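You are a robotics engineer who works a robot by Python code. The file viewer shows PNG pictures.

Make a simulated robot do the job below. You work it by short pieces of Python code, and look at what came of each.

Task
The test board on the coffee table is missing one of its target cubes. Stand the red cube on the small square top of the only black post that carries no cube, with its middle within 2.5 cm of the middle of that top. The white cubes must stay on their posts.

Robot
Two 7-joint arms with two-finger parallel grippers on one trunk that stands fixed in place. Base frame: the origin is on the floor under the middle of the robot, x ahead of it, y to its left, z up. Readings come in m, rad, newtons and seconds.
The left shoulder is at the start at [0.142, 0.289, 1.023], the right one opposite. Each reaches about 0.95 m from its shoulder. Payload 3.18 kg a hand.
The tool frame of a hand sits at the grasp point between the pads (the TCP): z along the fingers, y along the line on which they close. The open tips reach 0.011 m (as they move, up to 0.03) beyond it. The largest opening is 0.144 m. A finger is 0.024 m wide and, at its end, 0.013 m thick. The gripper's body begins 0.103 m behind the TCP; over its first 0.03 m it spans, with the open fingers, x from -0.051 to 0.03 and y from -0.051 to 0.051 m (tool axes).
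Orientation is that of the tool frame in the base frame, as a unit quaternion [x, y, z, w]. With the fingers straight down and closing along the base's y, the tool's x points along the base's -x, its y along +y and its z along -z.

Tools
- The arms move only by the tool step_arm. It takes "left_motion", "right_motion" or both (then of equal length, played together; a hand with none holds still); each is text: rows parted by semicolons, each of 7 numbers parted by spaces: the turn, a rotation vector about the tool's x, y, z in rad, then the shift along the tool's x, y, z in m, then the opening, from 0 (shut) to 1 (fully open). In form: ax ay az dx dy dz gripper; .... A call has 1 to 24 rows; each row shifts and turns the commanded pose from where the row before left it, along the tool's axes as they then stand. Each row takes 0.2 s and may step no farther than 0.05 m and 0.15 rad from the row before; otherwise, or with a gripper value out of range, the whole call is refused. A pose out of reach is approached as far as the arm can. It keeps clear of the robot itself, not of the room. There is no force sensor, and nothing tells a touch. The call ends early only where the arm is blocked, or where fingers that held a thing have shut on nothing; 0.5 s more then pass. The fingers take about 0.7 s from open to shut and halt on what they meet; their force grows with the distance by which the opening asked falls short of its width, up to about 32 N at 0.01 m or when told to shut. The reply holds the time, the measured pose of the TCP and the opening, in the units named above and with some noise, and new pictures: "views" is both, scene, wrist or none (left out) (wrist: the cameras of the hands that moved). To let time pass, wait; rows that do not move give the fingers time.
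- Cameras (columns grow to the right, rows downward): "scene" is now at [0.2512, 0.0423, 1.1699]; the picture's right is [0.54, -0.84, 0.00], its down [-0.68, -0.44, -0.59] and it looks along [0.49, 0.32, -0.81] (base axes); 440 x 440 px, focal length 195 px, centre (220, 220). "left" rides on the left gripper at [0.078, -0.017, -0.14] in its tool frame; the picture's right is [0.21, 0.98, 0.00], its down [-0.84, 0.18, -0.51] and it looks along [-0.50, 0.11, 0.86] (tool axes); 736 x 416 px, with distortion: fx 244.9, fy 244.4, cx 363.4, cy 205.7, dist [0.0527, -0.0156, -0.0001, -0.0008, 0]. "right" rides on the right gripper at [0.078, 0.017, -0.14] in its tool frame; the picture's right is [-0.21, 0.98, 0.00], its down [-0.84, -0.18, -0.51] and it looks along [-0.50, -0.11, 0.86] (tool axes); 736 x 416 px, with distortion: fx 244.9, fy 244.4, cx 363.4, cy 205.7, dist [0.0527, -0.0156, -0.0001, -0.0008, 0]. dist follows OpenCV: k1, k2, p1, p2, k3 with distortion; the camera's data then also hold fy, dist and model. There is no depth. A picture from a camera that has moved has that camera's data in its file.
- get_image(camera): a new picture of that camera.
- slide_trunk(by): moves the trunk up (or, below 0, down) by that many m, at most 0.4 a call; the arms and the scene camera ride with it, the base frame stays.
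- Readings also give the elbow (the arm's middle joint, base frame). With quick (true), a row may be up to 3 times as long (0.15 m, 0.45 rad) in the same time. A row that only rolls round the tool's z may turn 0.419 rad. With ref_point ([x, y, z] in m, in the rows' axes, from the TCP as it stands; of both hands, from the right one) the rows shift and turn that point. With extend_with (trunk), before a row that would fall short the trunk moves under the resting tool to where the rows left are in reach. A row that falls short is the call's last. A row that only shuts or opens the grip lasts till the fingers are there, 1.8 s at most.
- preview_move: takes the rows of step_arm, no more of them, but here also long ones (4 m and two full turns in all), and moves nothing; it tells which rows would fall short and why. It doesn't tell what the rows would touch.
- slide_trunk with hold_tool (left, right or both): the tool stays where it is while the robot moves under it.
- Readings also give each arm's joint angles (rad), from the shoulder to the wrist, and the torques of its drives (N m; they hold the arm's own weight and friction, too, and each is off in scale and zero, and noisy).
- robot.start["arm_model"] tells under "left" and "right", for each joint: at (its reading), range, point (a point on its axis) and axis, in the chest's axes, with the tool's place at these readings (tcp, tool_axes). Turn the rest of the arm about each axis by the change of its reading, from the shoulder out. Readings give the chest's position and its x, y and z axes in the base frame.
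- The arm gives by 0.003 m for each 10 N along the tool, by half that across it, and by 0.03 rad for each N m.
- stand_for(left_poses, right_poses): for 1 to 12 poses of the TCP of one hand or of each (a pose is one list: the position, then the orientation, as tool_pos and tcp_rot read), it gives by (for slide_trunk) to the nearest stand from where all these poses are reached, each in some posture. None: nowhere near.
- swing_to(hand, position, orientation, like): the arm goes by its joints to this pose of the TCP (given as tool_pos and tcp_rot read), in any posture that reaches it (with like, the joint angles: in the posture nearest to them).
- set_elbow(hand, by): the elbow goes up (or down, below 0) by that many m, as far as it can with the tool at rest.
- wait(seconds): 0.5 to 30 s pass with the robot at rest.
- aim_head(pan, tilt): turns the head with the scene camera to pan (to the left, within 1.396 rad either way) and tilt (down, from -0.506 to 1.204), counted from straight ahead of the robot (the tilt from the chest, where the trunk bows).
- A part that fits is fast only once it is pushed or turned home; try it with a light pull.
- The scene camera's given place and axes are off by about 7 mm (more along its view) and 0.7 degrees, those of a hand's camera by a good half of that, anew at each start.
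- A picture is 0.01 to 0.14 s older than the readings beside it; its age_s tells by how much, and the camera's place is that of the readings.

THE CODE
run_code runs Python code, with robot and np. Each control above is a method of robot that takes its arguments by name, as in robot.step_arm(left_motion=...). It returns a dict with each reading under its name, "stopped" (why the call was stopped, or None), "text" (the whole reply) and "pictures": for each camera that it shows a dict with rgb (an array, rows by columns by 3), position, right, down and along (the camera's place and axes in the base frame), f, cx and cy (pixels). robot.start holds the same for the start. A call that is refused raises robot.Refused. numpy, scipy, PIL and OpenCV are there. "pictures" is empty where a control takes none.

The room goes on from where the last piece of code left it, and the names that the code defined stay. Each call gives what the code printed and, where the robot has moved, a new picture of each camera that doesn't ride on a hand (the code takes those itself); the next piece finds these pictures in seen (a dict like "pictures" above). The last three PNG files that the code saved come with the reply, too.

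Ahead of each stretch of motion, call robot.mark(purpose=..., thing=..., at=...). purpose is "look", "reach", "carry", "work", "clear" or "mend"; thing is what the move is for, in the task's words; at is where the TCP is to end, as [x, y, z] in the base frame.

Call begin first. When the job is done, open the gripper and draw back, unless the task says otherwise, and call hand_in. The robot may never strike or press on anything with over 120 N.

Request:
begin()

```text
The code runs in /workdir/runs/start0.
time: 0.0
left_tool_pos: [0.4881, 0.4805, 0.9518]
left_tcp_rot: [0.0, 1.0, 0.0, 0.0]
left_width: 0.144
left_joint angles: [0.471, 2.14, 0.127, 1.986, 2.686, -1.756, 0.96]
left_joint torques: [12.14, 10.49, 7.33, -5.51, -0.22, -0.11, 0.17]
left_elbow: [0.1702, 0.594, 1.2232]
right_tool_pos: [0.4959, -0.0099, 0.8682]
right_tcp_rot: [0.001, 1.0, 0.001, 0.0]
right_width: 0.1435
right_joint angles: [2.295, 0.246, -1.571, 1.892, -1.909, 1.883, -2.098]
right_joint torques: [22.55, 0.87, 10.64, -1.89, 0.01, 0.23, -0.1]
right_elbow: [0.4909, -0.3448, 1.1176]
trunk travel left (down, up): [-0.111, 0.258]
chest position: [0.1241, -0.0003, 1.0318]
chest axes: [[0.895, 0.0, -0.4461], [0.0, 1.0, 0.0], [0.4461, 0.0, 0.895]]
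head pan, tilt: [0.576, 0.946]
at 0 s; pictures: scene
```

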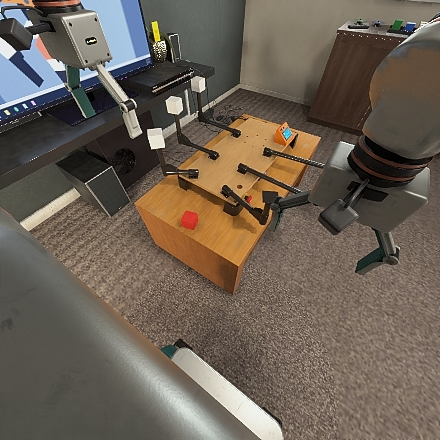

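```python
from PIL import Image
import json
print({k:v for k,v in robot.start.items() if k not in ('pictures','text')})
P0={}
for c in ['scene','left','right']:
    r=robot.get_image(camera=c)
    p=r['pictures'][c]; P0[c]=p
    print(c,{k:v for k,v in p.items() if k!='rgb'})
    im=Image.fromarray(p['rgb'])
    s=3 if c=='scene' else 2
    im.resize((im.width*s,im.height*s),Image.LANCZOS).save(f'{c}0.png')
```

```text
{'stopped': None, 'time': 0.0, 'left_tool_pos': [0.4881, 0.4805, 0.9518], 'left_tcp_rot': [0.0, 1.0, 0.0, 0.0], 'left_width': 0.144, 'left_joint angles': [0.471, 2.14, 0.127, 1.986, 2.686, -1.756, 0.96], 'left_joint torques': [12.14, 10.49, 7.33, -5.51, -0.22, -0.11, 0.17], 'left_elbow': [0.1702, 0.594, 1.2232], 'right_tool_pos': [0.4959, -0.0099, 0.8682], 'right_tcp_rot': [0.001, 1.0, 0.001, 0.0], 'right_width': 0.1435, 'right_joint angles': [2.295, 0.246, -1.571, 1.892, -1.909, 1.883, -2.098], 'right_joint torques': [22.55, 0.87, 10.64, -1.89, 0.01, 0.23, -0.1], 'right_elbow': [0.4909, -0.3448, 1.1176], 'trunk travel left (down, up)': [-0.111, 0.258], 'chest position': [0.1241, -0.0003, 1.0318], 'chest axes': [[0.895, 0.0, -0.4461], [0.0, 1.0, 0.0], [0.4461, 0.0, 0.895]], 'head pan, tilt': [0.576, 0.946], 'arm_model': {'left': {'at': [0.47106, 2.13925, 0.12741, 1.98706, 2.68589, -1.7558, 0.9608], 'range': [[-1.15192, 2.96706], [-0.40143, 2.56563], [-2.56563, 2.56563], [0.03491, 2.51327], [-2.86234, 2.86234], [-2.86234, 2.86234], [-3.00197, 3.00197]], 'point': [[0.02, 0.2156, 0.0], [0.02, 0.2886, 0.0], [-0.0067, 0.3806, 0.0524], [-0.0428, 0.5932, 0.1917], [0.0536, 0.5731, 0.2451], [0.2507, 0.4809, 0.3148], [0.2752, 0.4809, 0.2656]], 'axis': [[0.0, -1.0, 0.0], [0.8911, 0.0, 0.4538], [0.2443, -0.8427, -0.4797], [0.4926, 0.534, -0.6872], [-0.8627, 0.4033, -0.305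], [-0.8581, -0.4967, 0.1305], [-0.4466, -0.0004, 0.8948]], 'slides': [False, False, False, False, False, False, False], 'tcp': [0.3628, 0.481, 0.0902], 'tool_axes': [[-0.8948, -0.0005, -0.4466], [-0.0006, 1.0, 0.0001], [0.4466, 0.0004, -0.8948]]}, 'right': {'at': [2.29598, 0.24574, -1.57027, 1.89281, -1.91009, 1.88286, -2.09789], 'range': [[-1.15192, 2.96706], [-0.40143, 2.56563], [-2.56563, 2.56563], [0.03491, 2.51327], [-2.86234, 2.86234], [-2.86234, 2.86234], [-3.00197, 3.00197]], 'point': [[0.02, -0.2156, 0.0], [0.02, -0.2886, 0.0], [0.0993, -0.3151, 0.0703], [0.2899, -0.3468, 0.2392], [0.3071, -0.2372, 0.2545], [0.294, -0.0094, 0.2431], [0.3185, -0.0094, 0.1939]], 'axis': [[0.0, -1.0, 0.0], [0.6633, 0.0, -0.7484], [0.7259, -0.2433, 0.6433], [-0.6634, -0.0005, 0.7483], [-0.0573, 0.9971, -0.0501], [-0.4467, 0.4367, -0.7808], [0.4457, 0.0006, -0.8952]], 'slides': [False, False, False, False, False, False, False], 'tcp': [0.4059, -0.0093, 0.0184], 'tool_axes': [[-0.8952, 0.0012, -0.4457], [0.0009, 1.0, 0.0011], [0.4457, 0.0006, -0.8952]]}}}
scene {'position': array([0.2512, 0.0423, 1.1699]), 'right': array([ 0.5442, -0.8389,  0.    ]), 'down': array([-0.6801, -0.4412, -0.5854]), 'along': array([ 0.4911,  0.3186, -0.8107]), 'f': 195.0, 'cx': 220.0, 'cy': 220.0, 'age_s': 0.03}
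left {'position': array([0.4117, 0.4628, 1.09  ]), 'right': array([-2.088e-01,  9.780e-01,  9.000e-04]), 'down': array([0.8419, 0.1793, 0.5089]), 'along': array([ 0.4975,  0.107 , -0.8608]), 'f': 244.9, 'cx': 363.4, 'cy': 205.7, 'fy': 244.4, 'dist': array([ 0.0527, -0.0156, -0.0001, -0.0008,  0.    ]), 'model': 'radial', 'age_s': 0.022}
right {'position': array([0.4165, 0.0088, 1.0077]), 'right': array([2.103e-01, 9.776e-01, 1.000e-04]), 'down': array([ 0.8422, -0.1813,  0.5079]), 'along': array([ 0.4965, -0.1067, -0.8614]), 'f': 244.9, 'cx': 363.4, 'cy': 205.7, 'fy': 244.4, 'dist': array([ 0.0527, -0.0156, -0.0001, -0.0008,  0.    ]), 'model': 'radial', 'age_s': 0.038}
at 0 s; pictures: scene0.png, left0.png, right0.png
```

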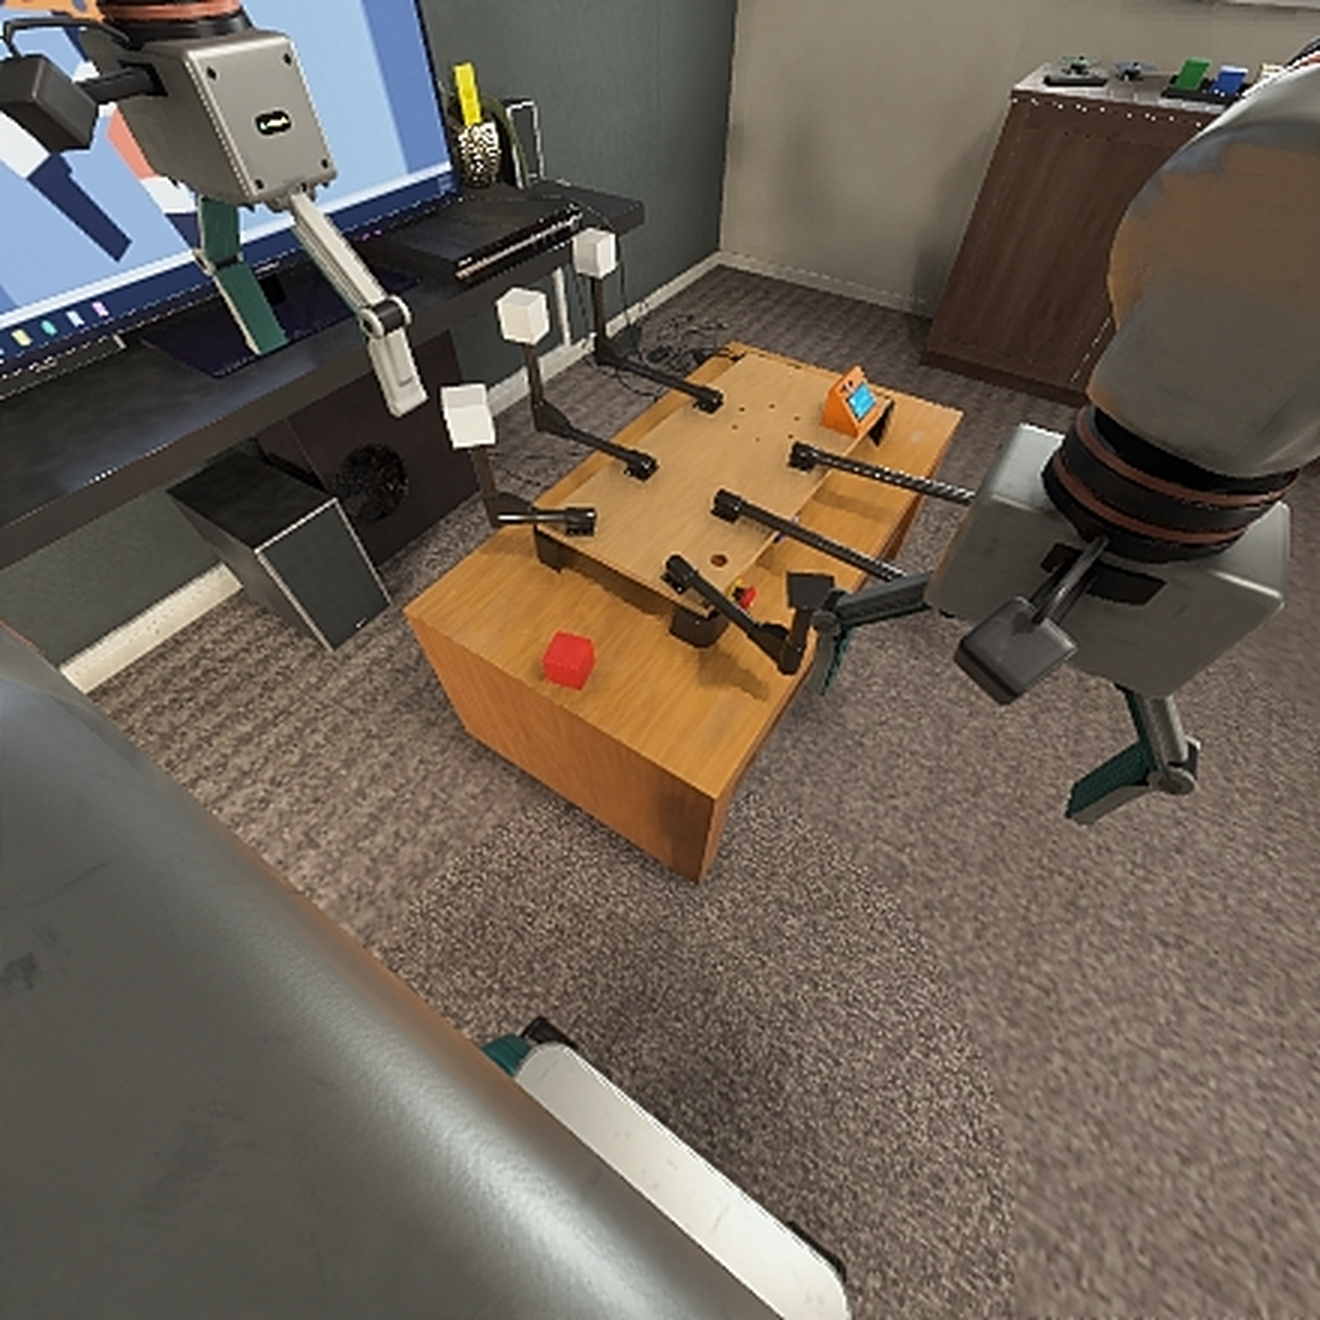

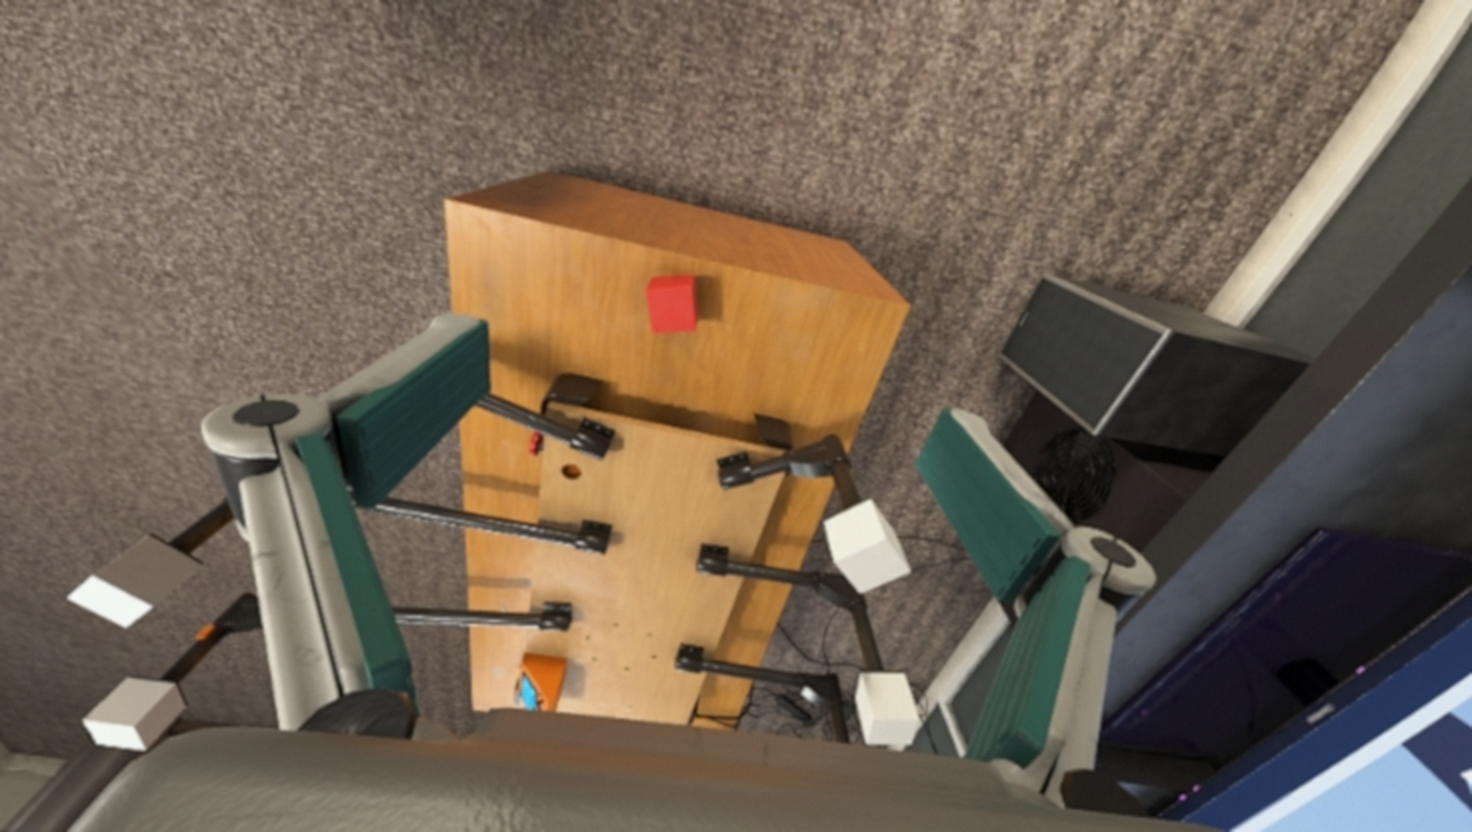

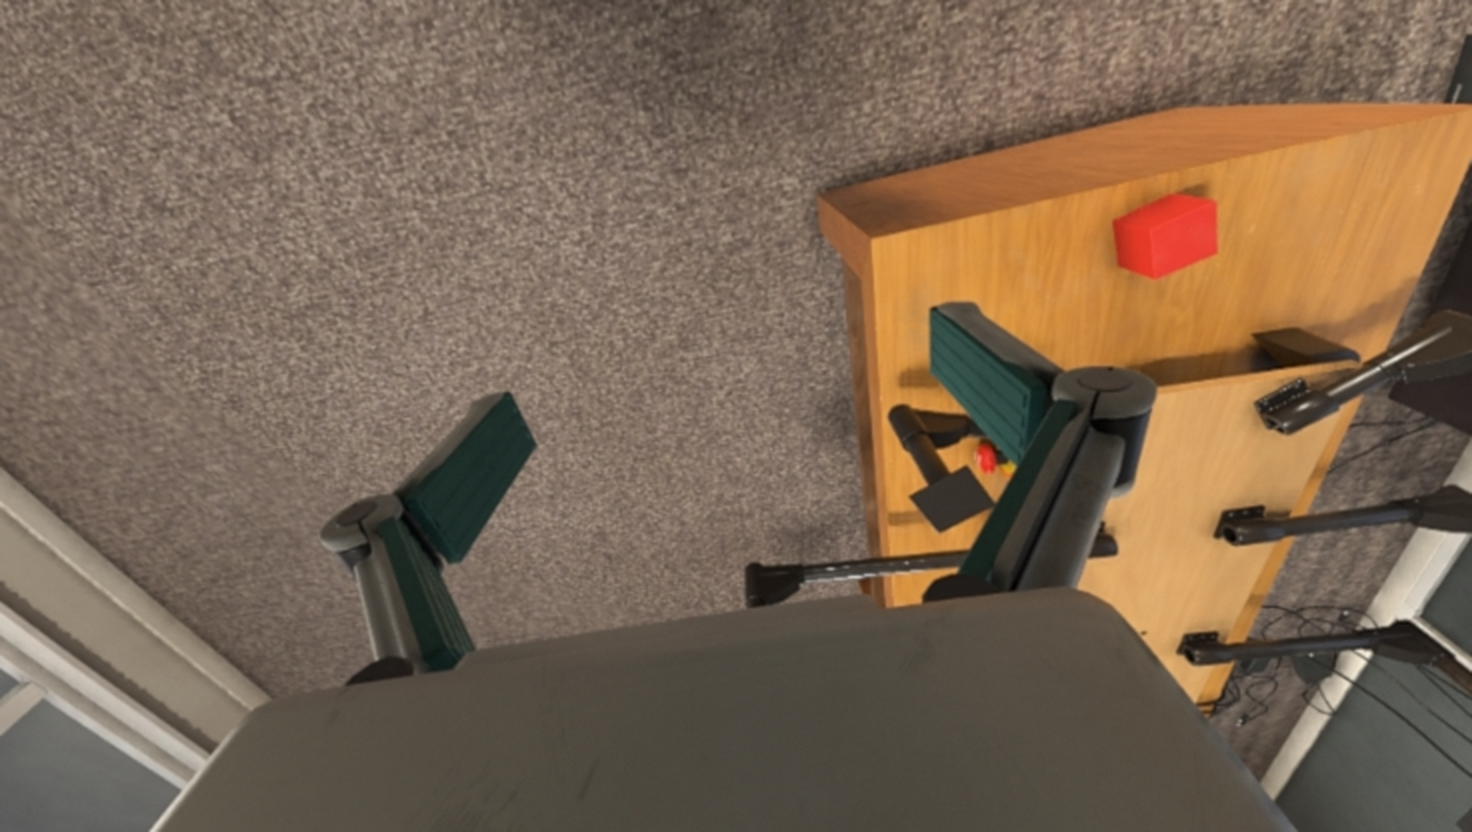

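```python
import cv2
from PIL import ImageDraw
from scipy.spatial.transform import Rotation as Rot
def ray(p,u,v):
    if 'dist' in p:
        K=np.array([[p['f'],0,p['cx']],[0,p['fy'],p['cy']],[0,0,1]])
        x,y=cv2.undistortPointsIter(np.array([[[u,v]]],float),K,np.array(p['dist']),None,None,(3,100,1e-10))[0,0]
    else:
        x,y=(u-p['cx'])/p['f'],(v-p['cy'])/p['f']
    d=x*np.array(p['right'])+y*np.array(p['down'])+np.array(p['along'])
    return np.array(p['position']),d/np.linalg.norm(d)
def proj(p,X):
    X=np.atleast_2d(np.array(X,float))-p['position']
    c=np.stack([X@p['right'],X@p['down'],X@p['along']],1)
    if 'dist' in p:
        K=np.array([[p['f'],0,p['cx']],[0,p['fy'],p['cy']],[0,0,1]])
        return cv2.projectPoints(c,np.zeros(3),np.zeros(3),K,np.array(p['dist']))[0][:,0]
    return np.stack([p['cx']+p['f']*c[:,0]/c[:,2],p['cy']+p['f']*c[:,1]/c[:,2]],1)
def tri(obs):
    A=np.zeros((3,3));b=np.zeros(3);rs=[]
    for p,u,v in obs:
        o,d=ray(p,u,v);M=np.eye(3)-np.outer(d,d);A+=M;b+=M@o;rs.append((o,M))
    X=np.linalg.solve(A,b)
    return X,[round(float(np.linalg.norm(M@(X-o))),4) for o,M in rs]
def onz(p,u,v,z):
    o,d=ray(p,u,v);return o+d*(z-o[2])/d[2]
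def crop(p,u0,v0,u1,v1,s,name=None,pts=None,gam=1.0,step=10):
    a=p['rgb'][v0:v1,u0:u1]
    a=(255*(a/255.)**gam).astype(np.uint8)
    im=Image.fromarray(a).resize(((u1-u0)*s,(v1-v0)*s),Image.BICUBIC)
    d=ImageDraw.Draw(im)
    for u in range((u0+step-1)//step*step,u1,step):
        x=(u-u0+.5)*s;d.line([(x,0),(x,8)],fill='cyan');d.text((x+2,8),str(u),fill='cyan')
    for v in range((v0+step-1)//step*step,v1,step):
        y=(v-v0+.5)*s;d.line([(0,y),(8,y)],fill='cyan');d.text((10,y-5),str(v),fill='cyan')
    if pts is not None:
        for u,v in pts:
            x=(u-u0+.5)*s;y=(v-v0+.5)*s;d.ellipse([x-2,y-2,x+2,y+2],fill='lime')
    if name: im.save(name)
    return im
def side(ims,name):
    W=sum(i.width for i in ims);H=max(i.height for i in ims)
    o=Image.new('RGB',(W,H));x=0
    for i in ims:o.paste(i,(x,0));x+=i.width
    o.save(name)
side([crop(P0['scene'],170,200,210,240,12),crop(P0['left'],315,132,355,172,12),crop(P0['right'],550,88,620,148,8)],'a.png')
side([crop(P0['scene'],240,175,300,235,12,gam=.6),crop(P0['right'],435,190,515,280,8,gam=.6)],'b.png')
```

```text
at 0 s; pictures: a.png, b.png
```

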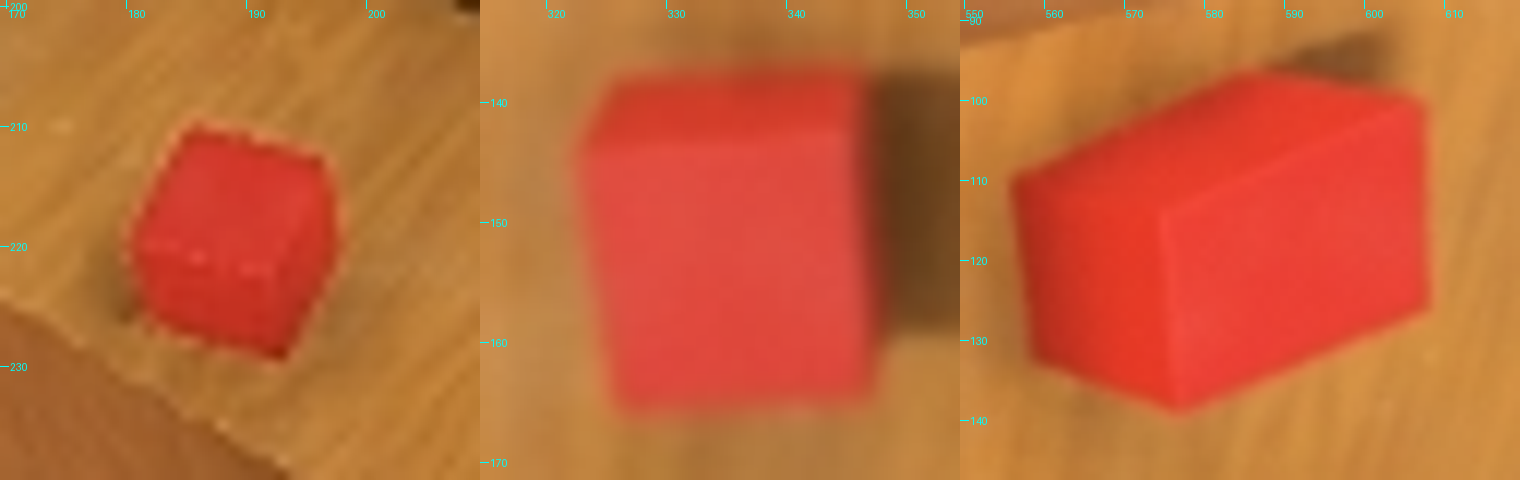

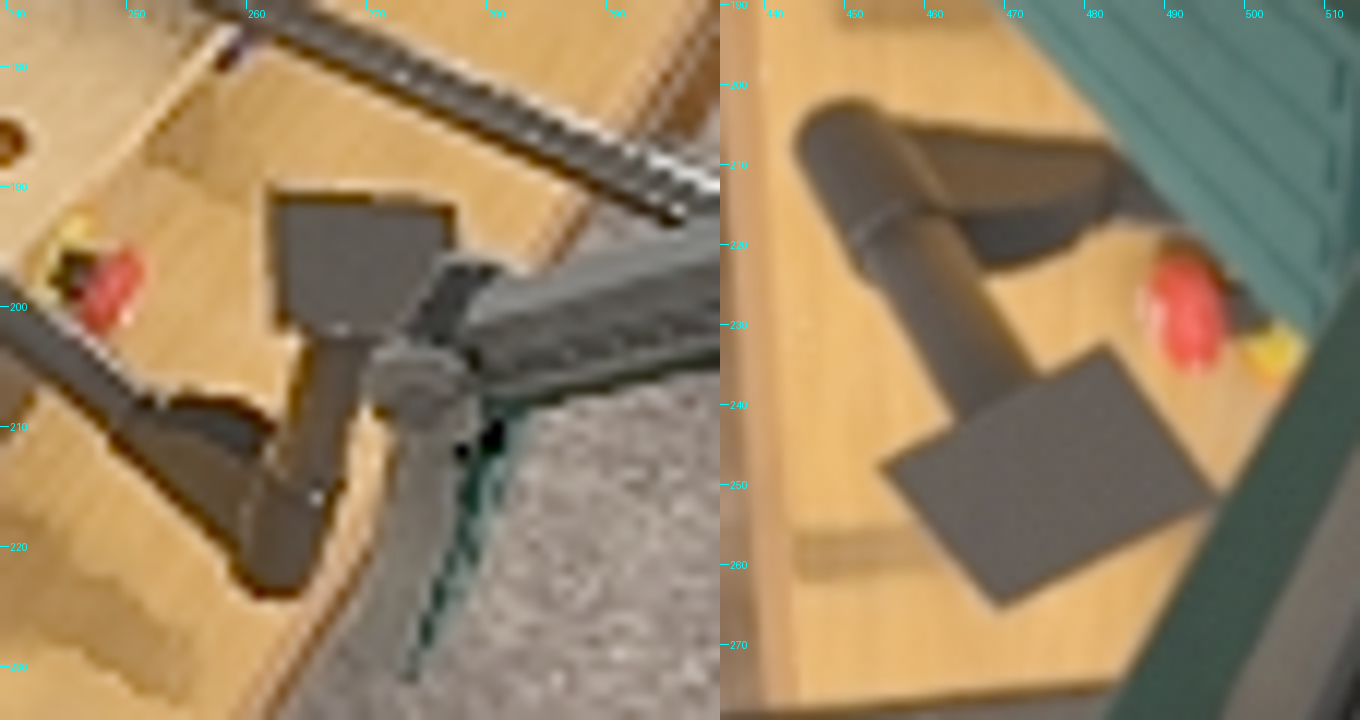

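```python
S,L,Rr=P0['scene'],P0['left'],P0['right']
np.set_printoptions(precision=4,suppress=True)
pts={
'A':[(S,185.5,209.7),(L,347.7,165),(Rr,608.3,126)],
'B':[(S,196.7,212.7),(L,326,166),(Rr,577,139.3)],
'C':[(S,192.2,222.3),(L,322.7,144),(Rr,574.7,113.5)],
'D':[(S,180.3,219.7),(L,346,142.3),(Rr,607.5,100.3)],
"C'":[(S,193.3,229.7),(L,325.7,138),(Rr,555.7,110)],
"D'":[(S,182,226.5),(L,346.5,137),(Rr,586,96)],
'p1':[(S,262,190.5),(Rr,497,251.5)],
'p2':[(S,277.3,191.7),(Rr,469.7,265.5)],
'p3':[(S,262.5,202),(Rr,482.7,232.5)],
'tabNR':[(S,719/3-.33,795/3-.33),(L,445/2-.25,200/2-.25),(Rr,873/2-.25,238/2-.25)],
'tabNL':[(S,404/3-.33,610/3-.33),(L,909/2-.25,304/2-.25)],
'w1':[(S,468/3,415/3),(L,866/2,546/2)],
'w2':[(S,523/3,314/3),(L,887/2,708/2)],
'hole':[(S,719/3-.33,561/3-.33),(L,571/2-.25,471/2-.25)],
}
X={}
for k,o in pts.items():
    X[k],e=tri(o);print(k,X[k],e)
for a,b in ['AB','BC','CD','DA',('p1','p2'),('p1','p3')]:
    d=X[a]-X[b];print(a,b,np.linalg.norm(d),np.degrees(np.arctan2(d[1],d[0])))
crop(S,130,60,340,300,6,'a.png',gam=.8,step=20)
crop(L,20,150,480,400,4,'b.png',gam=.8,step=20)
crop(Rr,360,30,736,370,4,'c.png',gam=.8,step=20)
```

```text
A [0.6424 0.4748 0.4782] [0.0091, 0.009, 0.0016]
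B [0.6566 0.42   0.4794] [0.0102, 0.0092, 0.0024]
C [0.6013 0.4041 0.4795] [0.0085, 0.0083, 0.0024]
D [0.5873 0.4601 0.4759] [0.0092, 0.007, 0.0023]
C' [0.6019 0.4046 0.4223] [0.0105, 0.0084, 0.0026]
D' [0.5863 0.4589 0.4242] [0.01, 0.0088, 0.0016]
p1 [0.7806 0.1938 0.6375] [0.0036, 0.0036]
p2 [0.7993 0.1407 0.6448] [0.004, 0.004]
p3 [0.7358 0.1693 0.6294] [0.0032, 0.0032]
tabNR [0.5635 0.1461 0.4276] [0.0063, 0.0072, 0.0011]
tabNL [0.5684 0.7621 0.4146] [0.0078, 0.0078]
w1 [0.7578 0.6923 0.7029] [0.0094, 0.0094]
w2 [1.0052 0.8016 0.7236] [0.0094, 0.0094]
hole [0.8815 0.3336 0.5082] [0.0107, 0.0107]
A B 0.056636147554135104 104.47212287691023
B C 0.057520225400379536 16.016681405974904
C D 0.05787532362748675 -75.98174061973099
D A 0.05708999908119752 -165.11011632567877
p1 p2 0.05672104470743975 109.48088905874307
p1 p3 0.051702452435469386 28.653172879152134
at 0 s; pictures: a.png, b.png, c.png
```

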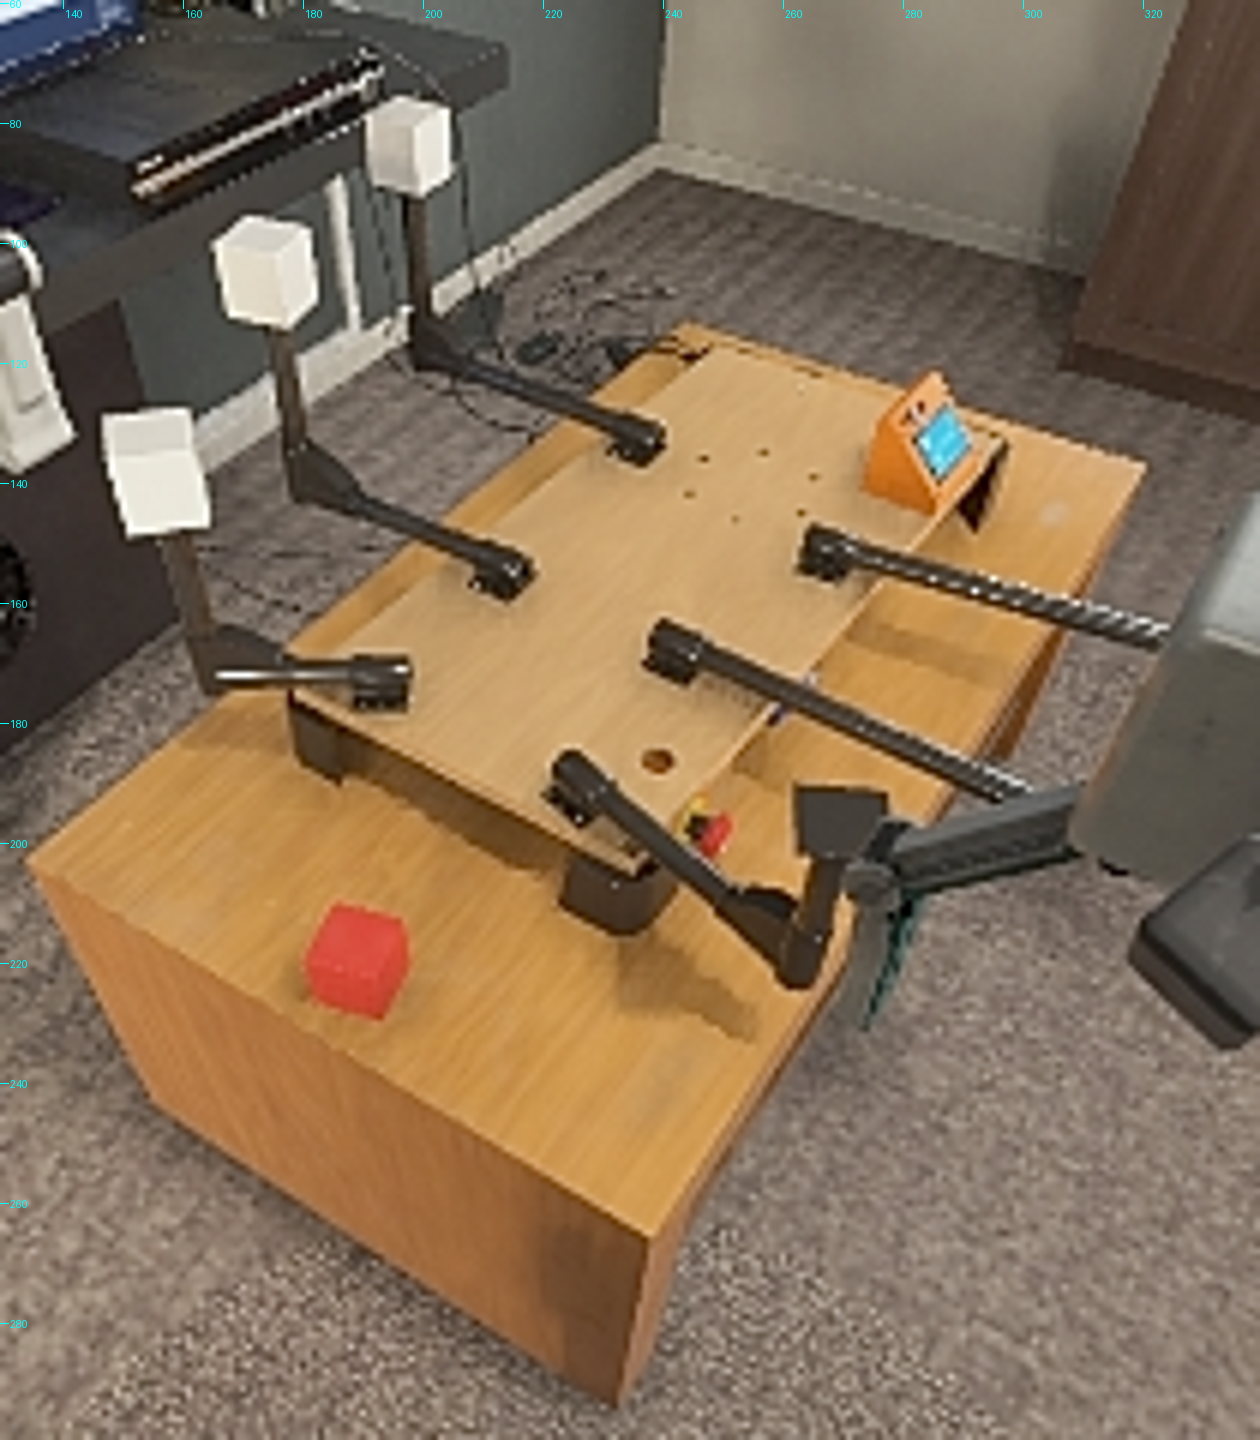

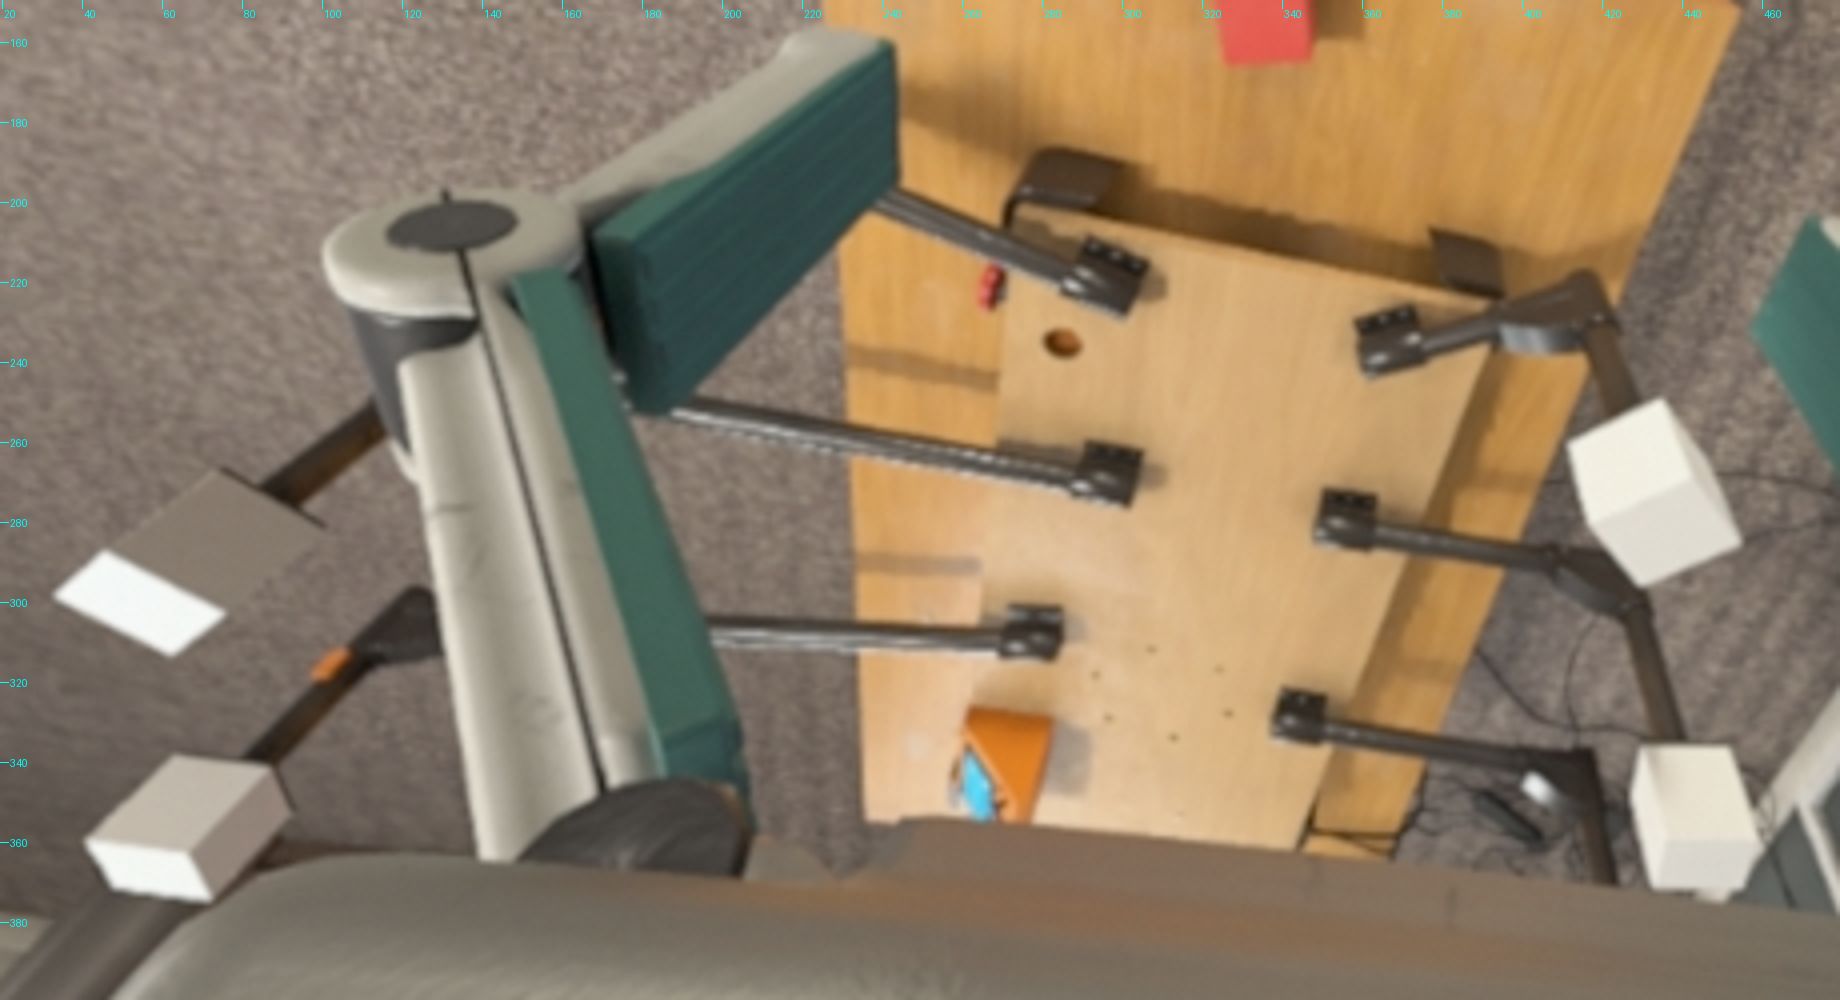

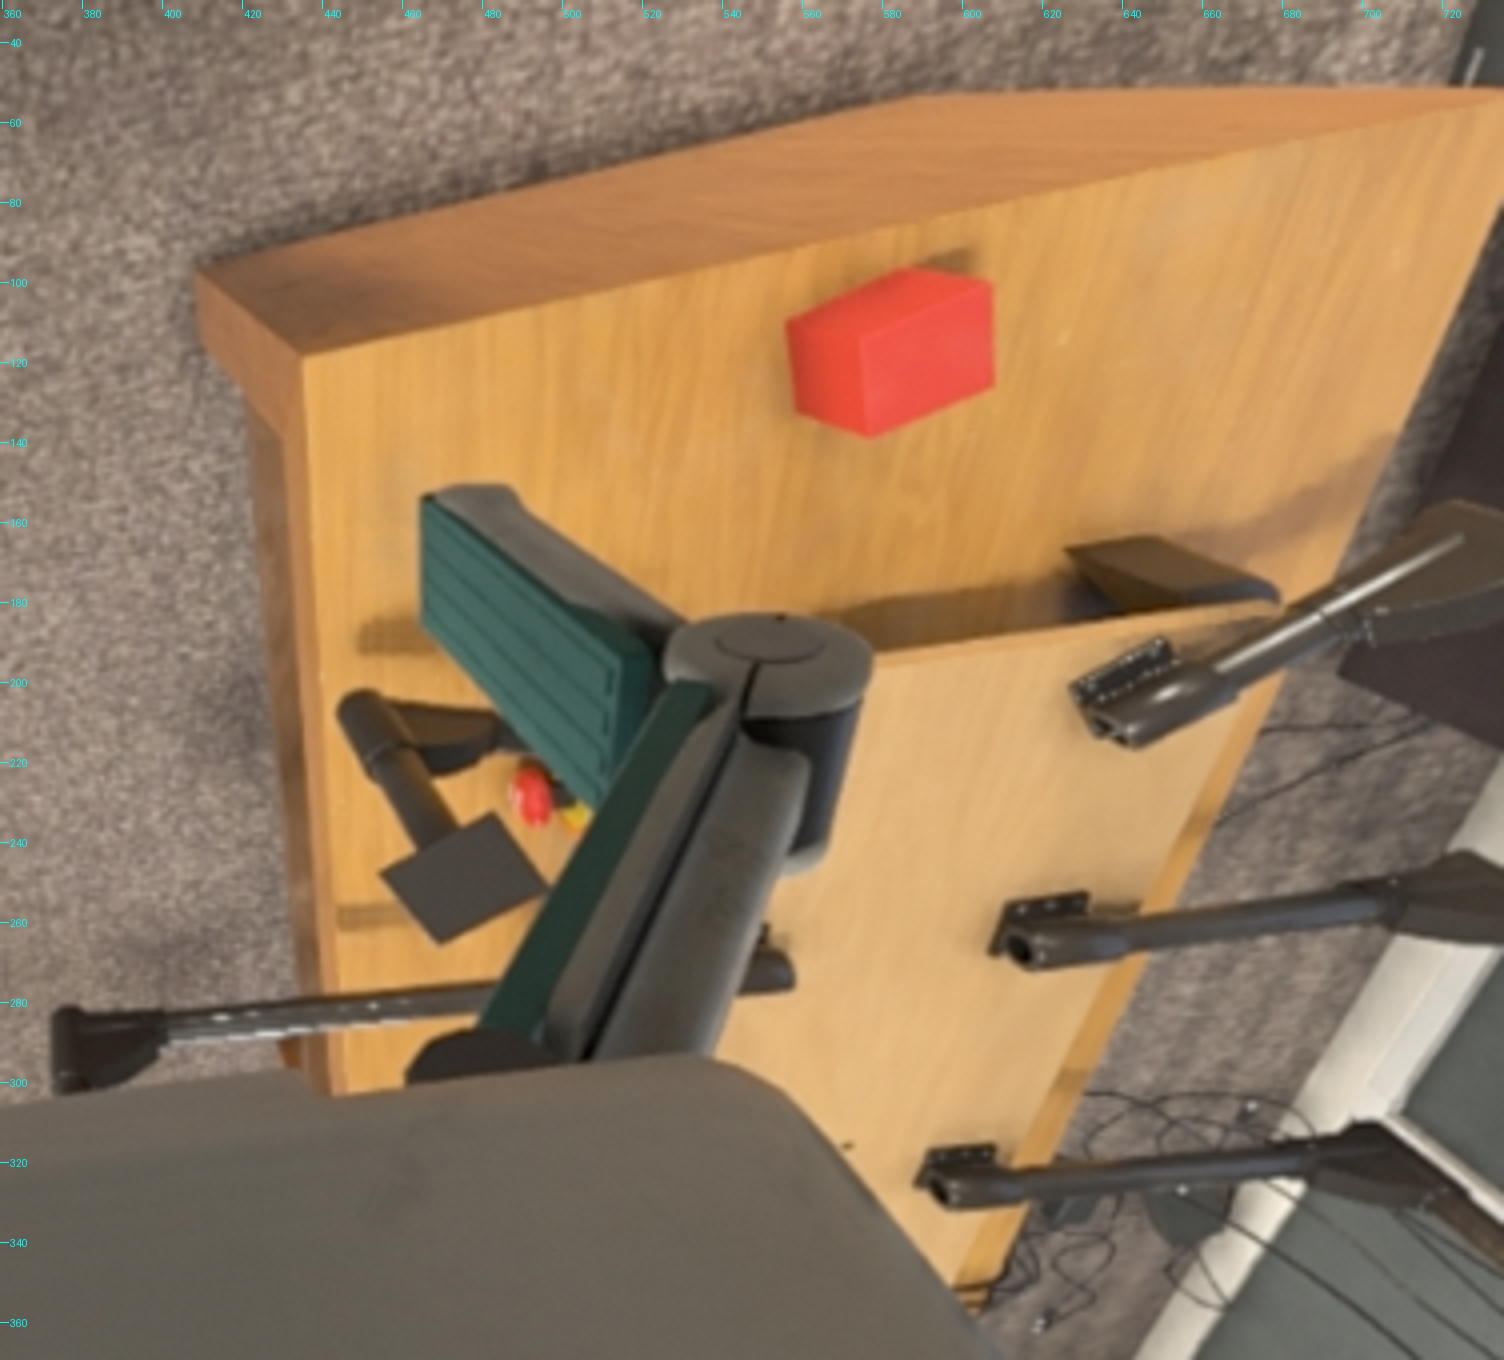

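```python
side([crop(S,225,125,290,200,10,step=10),crop(L,255,295,345,360,10)],'a.png')
side([crop(S,225,250,255,305,10,gam=.7),crop(L,215,78,290,110,10,gam=.7),crop(Rr,400,88,445,128,10,gam=.7)],'b.png')
side([crop(S,128,192,168,255,10,gam=.7),crop(L,412,110,462,160,10,gam=.7),crop(Rr,565,40,615,70,10,gam=.7)],'c.png')
for z in (0.62,0.635,0.65):
    c=np.array([onz(Rr,u,v,z) for u,v in [(454.3,247.7),(482.7,232.5),(497,251.5),(469.7,265.5)]])
    d=np.roll(c,-1,0)-c
    print(z,c.mean(0),np.linalg.norm(d,axis=1),np.degrees(np.arctan2(d[:,1],d[:,0])))
def down(yaw): return Rot.from_euler('z',yaw,degrees=True)*Rot.from_quat([0,1,0,0])
print(robot.stand_for(left_poses=[[0.622,0.44,0.45,*down(15).as_quat()],[0.77,0.155,0.665,*down(25).as_quat()],[0.77,0.155,0.78,*down(25).as_quat()]])['text'])
```

```text
0.62 [0.7895 0.1622 0.62  ] [0.0611 0.0623 0.0606 0.0635] [ 116.9942   27.782   -61.899  -151.8342]
0.635 [0.7751 0.1562 0.635 ] [0.0587 0.0599 0.0583 0.061 ] [ 116.9942   27.782   -61.899  -151.8342]
0.65 [0.7607 0.1503 0.65  ] [0.0563 0.0575 0.0559 0.0586] [ 116.9942   27.782   -61.899  -151.8342]
by: -0.1
at 0 s; pictures: scene, a.png, b.png, c.png
```

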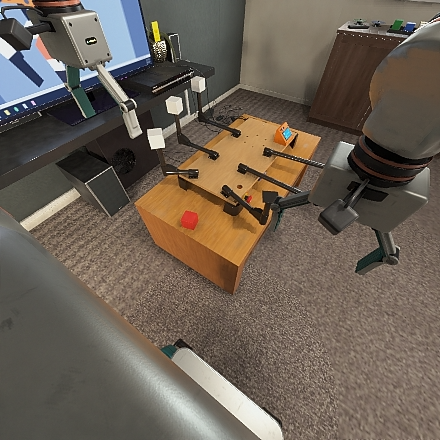

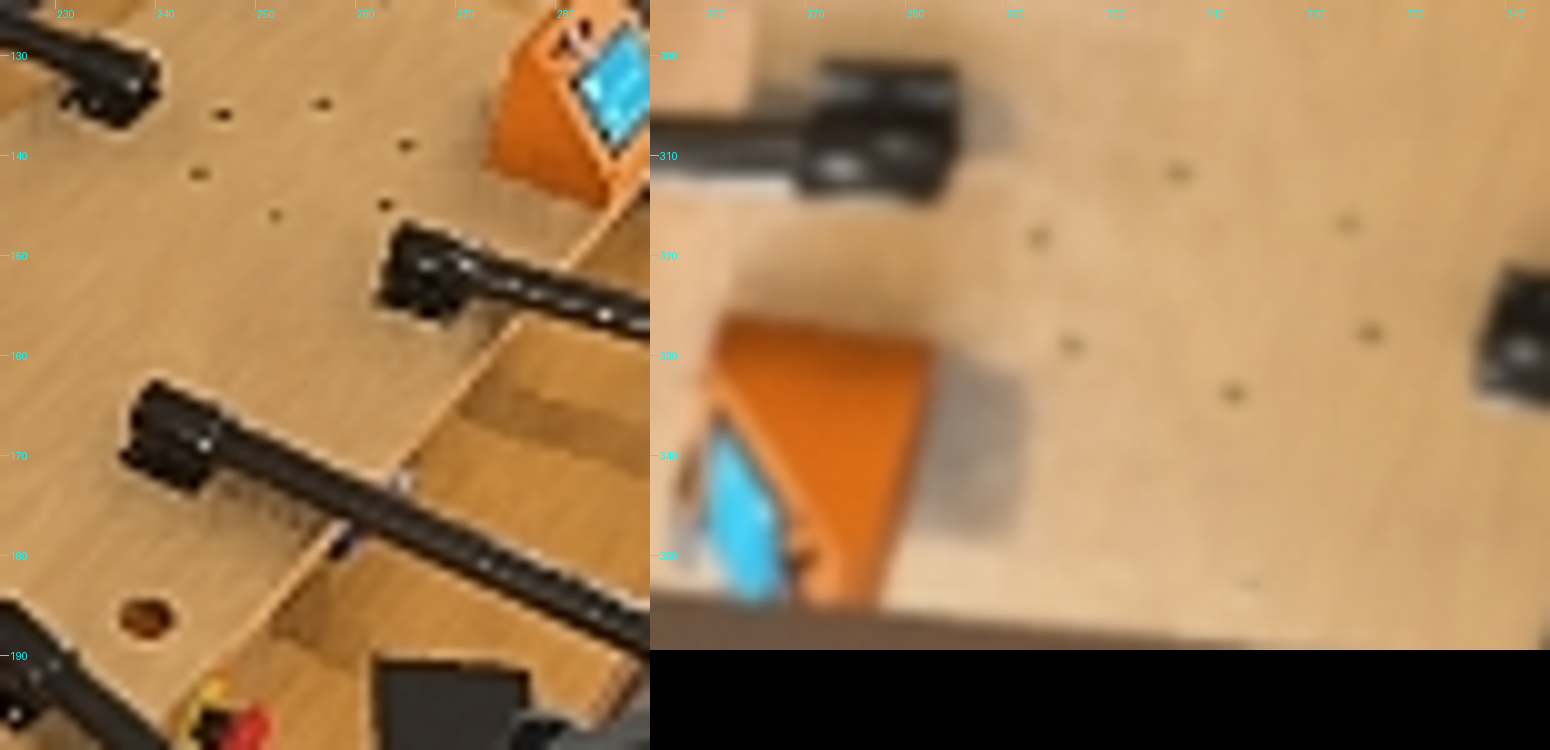

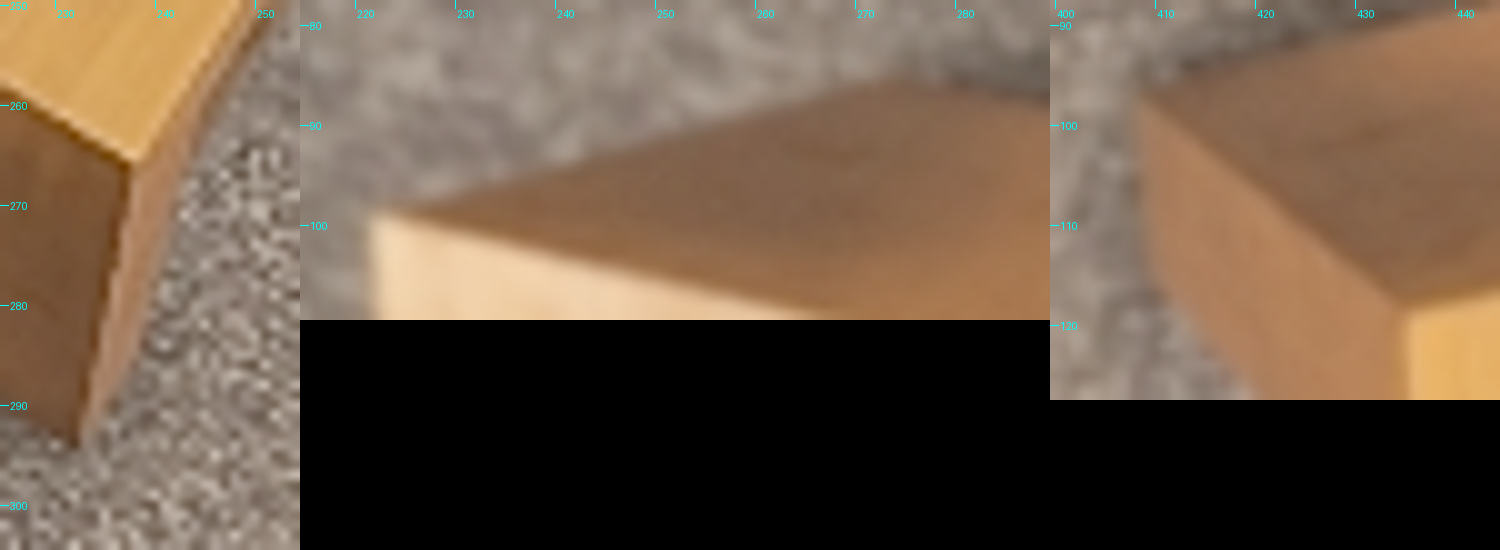

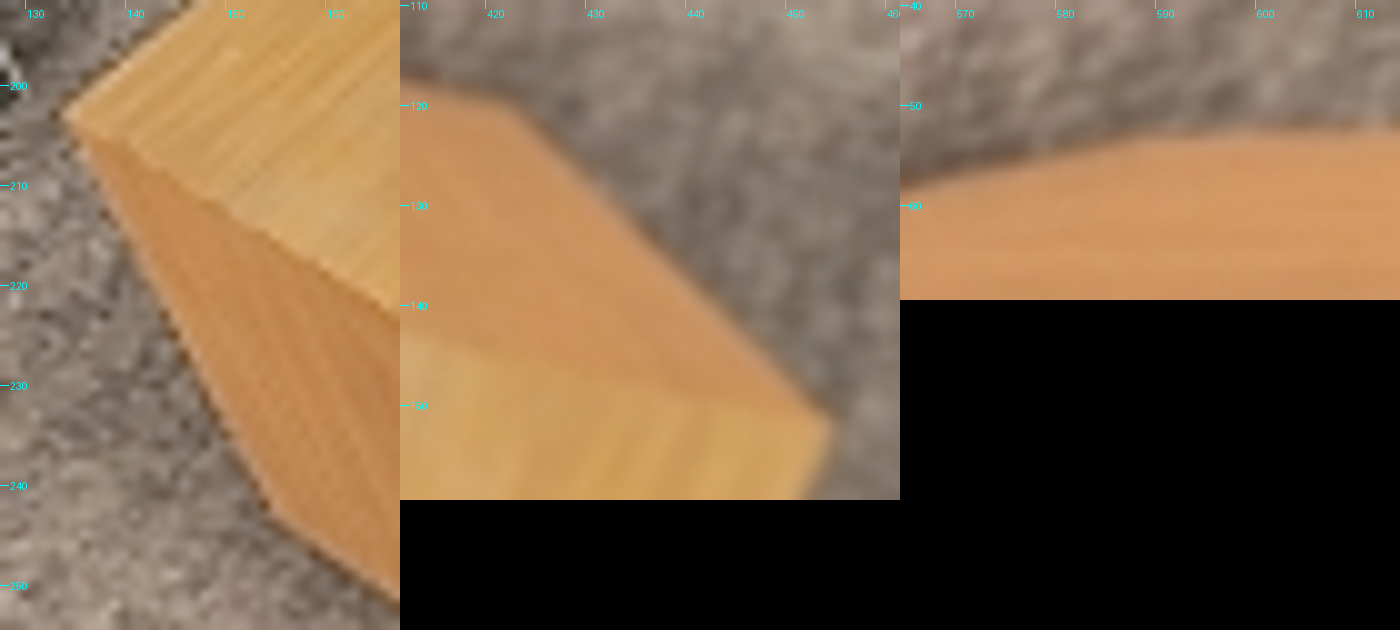

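```python
from scipy.optimize import least_squares
S['cam']='scene';L['cam']='left';Rr['cam']='right'
def corr(p,c):
    M=np.stack([p['right'],p['down'],p['along']],1)
    M2=M@Rot.from_rotvec(c[:3]).as_matrix()
    q=dict(p);q['position']=p['position']+M@c[3:6];q['right'],q['down'],q['along']=M2.T
    return q
obs={
'A':[(S,185.5,209.7),(L,347.7,165),(Rr,608.3,126)],
'B':[(S,196.7,212.7),(L,326,166),(Rr,577,139.3)],
'C':[(S,192.2,222.3),(L,322.7,144),(Rr,574.7,113.5)],
'D':[(S,180.3,219.7),(L,346,142.3),(Rr,607.5,100.3)],
"B'":[(Rr,558.5,132)],
"C'":[(S,193.3,229.7),(L,325.7,138),(Rr,555.7,110)],
"D'":[(S,182,226.5),(L,346.5,137),(Rr,586,96)],
'p1':[(S,262,190.5),(Rr,497,251.5)],
'p2':[(S,277.3,191.7),(Rr,469.7,265.5)],
'p3':[(S,262.5,202),(Rr,482.7,232.5)],
'p4':[(Rr,454.3,247.7)],
'tNR':[(S,238,265.7),(L,221.7,98.7),(Rr,435,118.7)],
"tNR'":[(S,232.5,294.3),(L,274,85.3),(Rr,408,96.8)],
'tNL':[(S,133.5,203),(L,455,151.7)],
"tNL'":[(S,154.7,243),(L,422.7,119.7),(Rr,588,53.5)],
'hole':[(S,239.2,186.3),(L,285,235.2)],
'h1':[(S,252.1,146),(L,307.4,311.7)],
'h2':[(S,263,145),(L,293.4,318.1)],
'h3':[(S,265.1,139),(L,296.7,329)],
'h4':[(S,256.7,134.9),(L,312.9,333.7)],
'h5':[(S,246.8,135.9),(L,326.5,327.8)],
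'h6':[(S,244.3,141.9),(L,324.3,316.7)],
}
free=['hole','h1','h2','h3','h4','h5','h6']
def model(x):
    W={}
    cx,cy,yaw,s,tz,px,py,pz,pyaw,ps,a,b,c,d,bz=x[18:33]
    Rz=Rot.from_euler('z',yaw).as_matrix()
    for k,(i,j) in dict(A=(1,1),B=(1,-1),C=(-1,-1),D=(-1,1)).items():
        W[k+"'"]=np.array([cx,cy,tz])+Rz@np.array([i,j,0])*s/2
        W[k]=W[k+"'"]+[0,0,s]
    Rz=Rot.from_euler('z',pyaw).as_matrix()
    for k,(i,j) in dict(p1=(1,1),p2=(1,-1),p4=(-1,-1),p3=(-1,1)).items():
        W[k]=np.array([px,py,pz])+Rz@np.array([i,j,0])*ps/2
    W['tNR']=np.array([a,b,tz]);W["tNR'"]=np.array([a,b,0]);W['tNL']=np.array([c,d,tz]);W["tNL'"]=np.array([c,d,0])
    for i,k in enumerate(free): W[k]=np.array([x[33+2*i],x[34+2*i],bz])
    return W
ci={'scene':0,'left':6,'right':12}
def res(x,verbose=False):
    W=model(x);r=[]
    for k,o in obs.items():
        for p,u,v in o:
            e=proj(corr(p,x[ci[p['cam']]:ci[p['cam']]+6]),W[k])[0]-[u,v]
            if verbose and np.abs(e).max()>.7:print(k,p['cam'],e)
            r+=list(e/0.6)
    r+=list(x[0:3]/0.009)+list(x[3:6]/[.006,.006,.009])
    for i in (6,12): r+=list(x[i:i+3]/0.005)+list(x[i+3:i+6]/.0035)
    return np.array(r)
x0=np.r_[np.zeros(18),.622,.44,.26,.057,.42,.775,.156,.635,.49,.06,.563,.146,.568,.762,.5,np.concatenate([onz(*obs[k][0],.5)[:2] for k in free])]
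def fit(x0):
    f=least_squares(res,x0,x_scale=0.01);x=f.x;sd=np.sqrt(np.diag(np.linalg.inv(f.jac.T@f.jac)))
    res(x,True);print('cost',f.cost);print(x[:18].reshape(3,6))
    for n,a,b in zip('cx cy yaw s tz px py pz pyaw ps a b c d bz'.split(),x[18:33],sd[18:33]):print(n,round(a,4),round(b,4))
    return x
xs=fit(x0)
def rowsfrom(p0,R0,poses):
    out=[]
    for p,R,g in poses:
        p=np.array(p,float)
        rv=(R0.inv()*R).as_rotvec();d=R0.inv().apply(p-p0)
        out.append(' '.join(f'{v:.5f}' for v in [*rv,*d,g]));p0,R0=p,R
    return '; '.join(out)
pL=np.array(robot.start['left_tool_pos']);RL=down(0)
print(robot.preview_move(left_motion=rowsfrom(pL,RL,[([.61,.44,.6],down(15),.7),([.622,.44,.45],down(15),.7),([.622,.44,.6],down(15),.7),([.7,.3,.73],down(22),.7),([.775,.156,.72],down(28),.7),([.775,.156,.665],down(28),.7),([.775,.156,.78],down(28),.7)]))['text'])
```

```text
D' right [-0.8794  0.1898]
cost 13.073305108184805
[[ 0.0037  0.008  -0.0019  0.0025 -0.0021 -0.0033]
 [ 0.0042  0.003   0.0026  0.0019 -0.004   0.0033]
 [ 0.0043 -0.0008  0.     -0.0006  0.0033 -0.0024]]
cx 0.6233 0.0031
cy 0.4402 0.0031
yaw 0.2647 0.0095
s 0.057 0.0005
tz 0.42 0.0023
px 0.7484 0.012
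py 0.1442 0.005
pz 0.6651 0.0122
pyaw 0.4853 0.0145
ps 0.0548 0.002
a 0.5638 0.0031
b 0.145 0.003
c 0.5673 0.0037
d 0.7599 0.004
bz 0.501 0.0056
left hand would fall short: row 5, 6, 7 (row 5: joint 1, 2 at its end (1 is at the shoulder); short by 0.108 m and 0.07 rad; another posture of the arm reaches the last pose; with extend_with the robot looks for a place from which the rows are in reach)
at 0 s; pictures: scene
```

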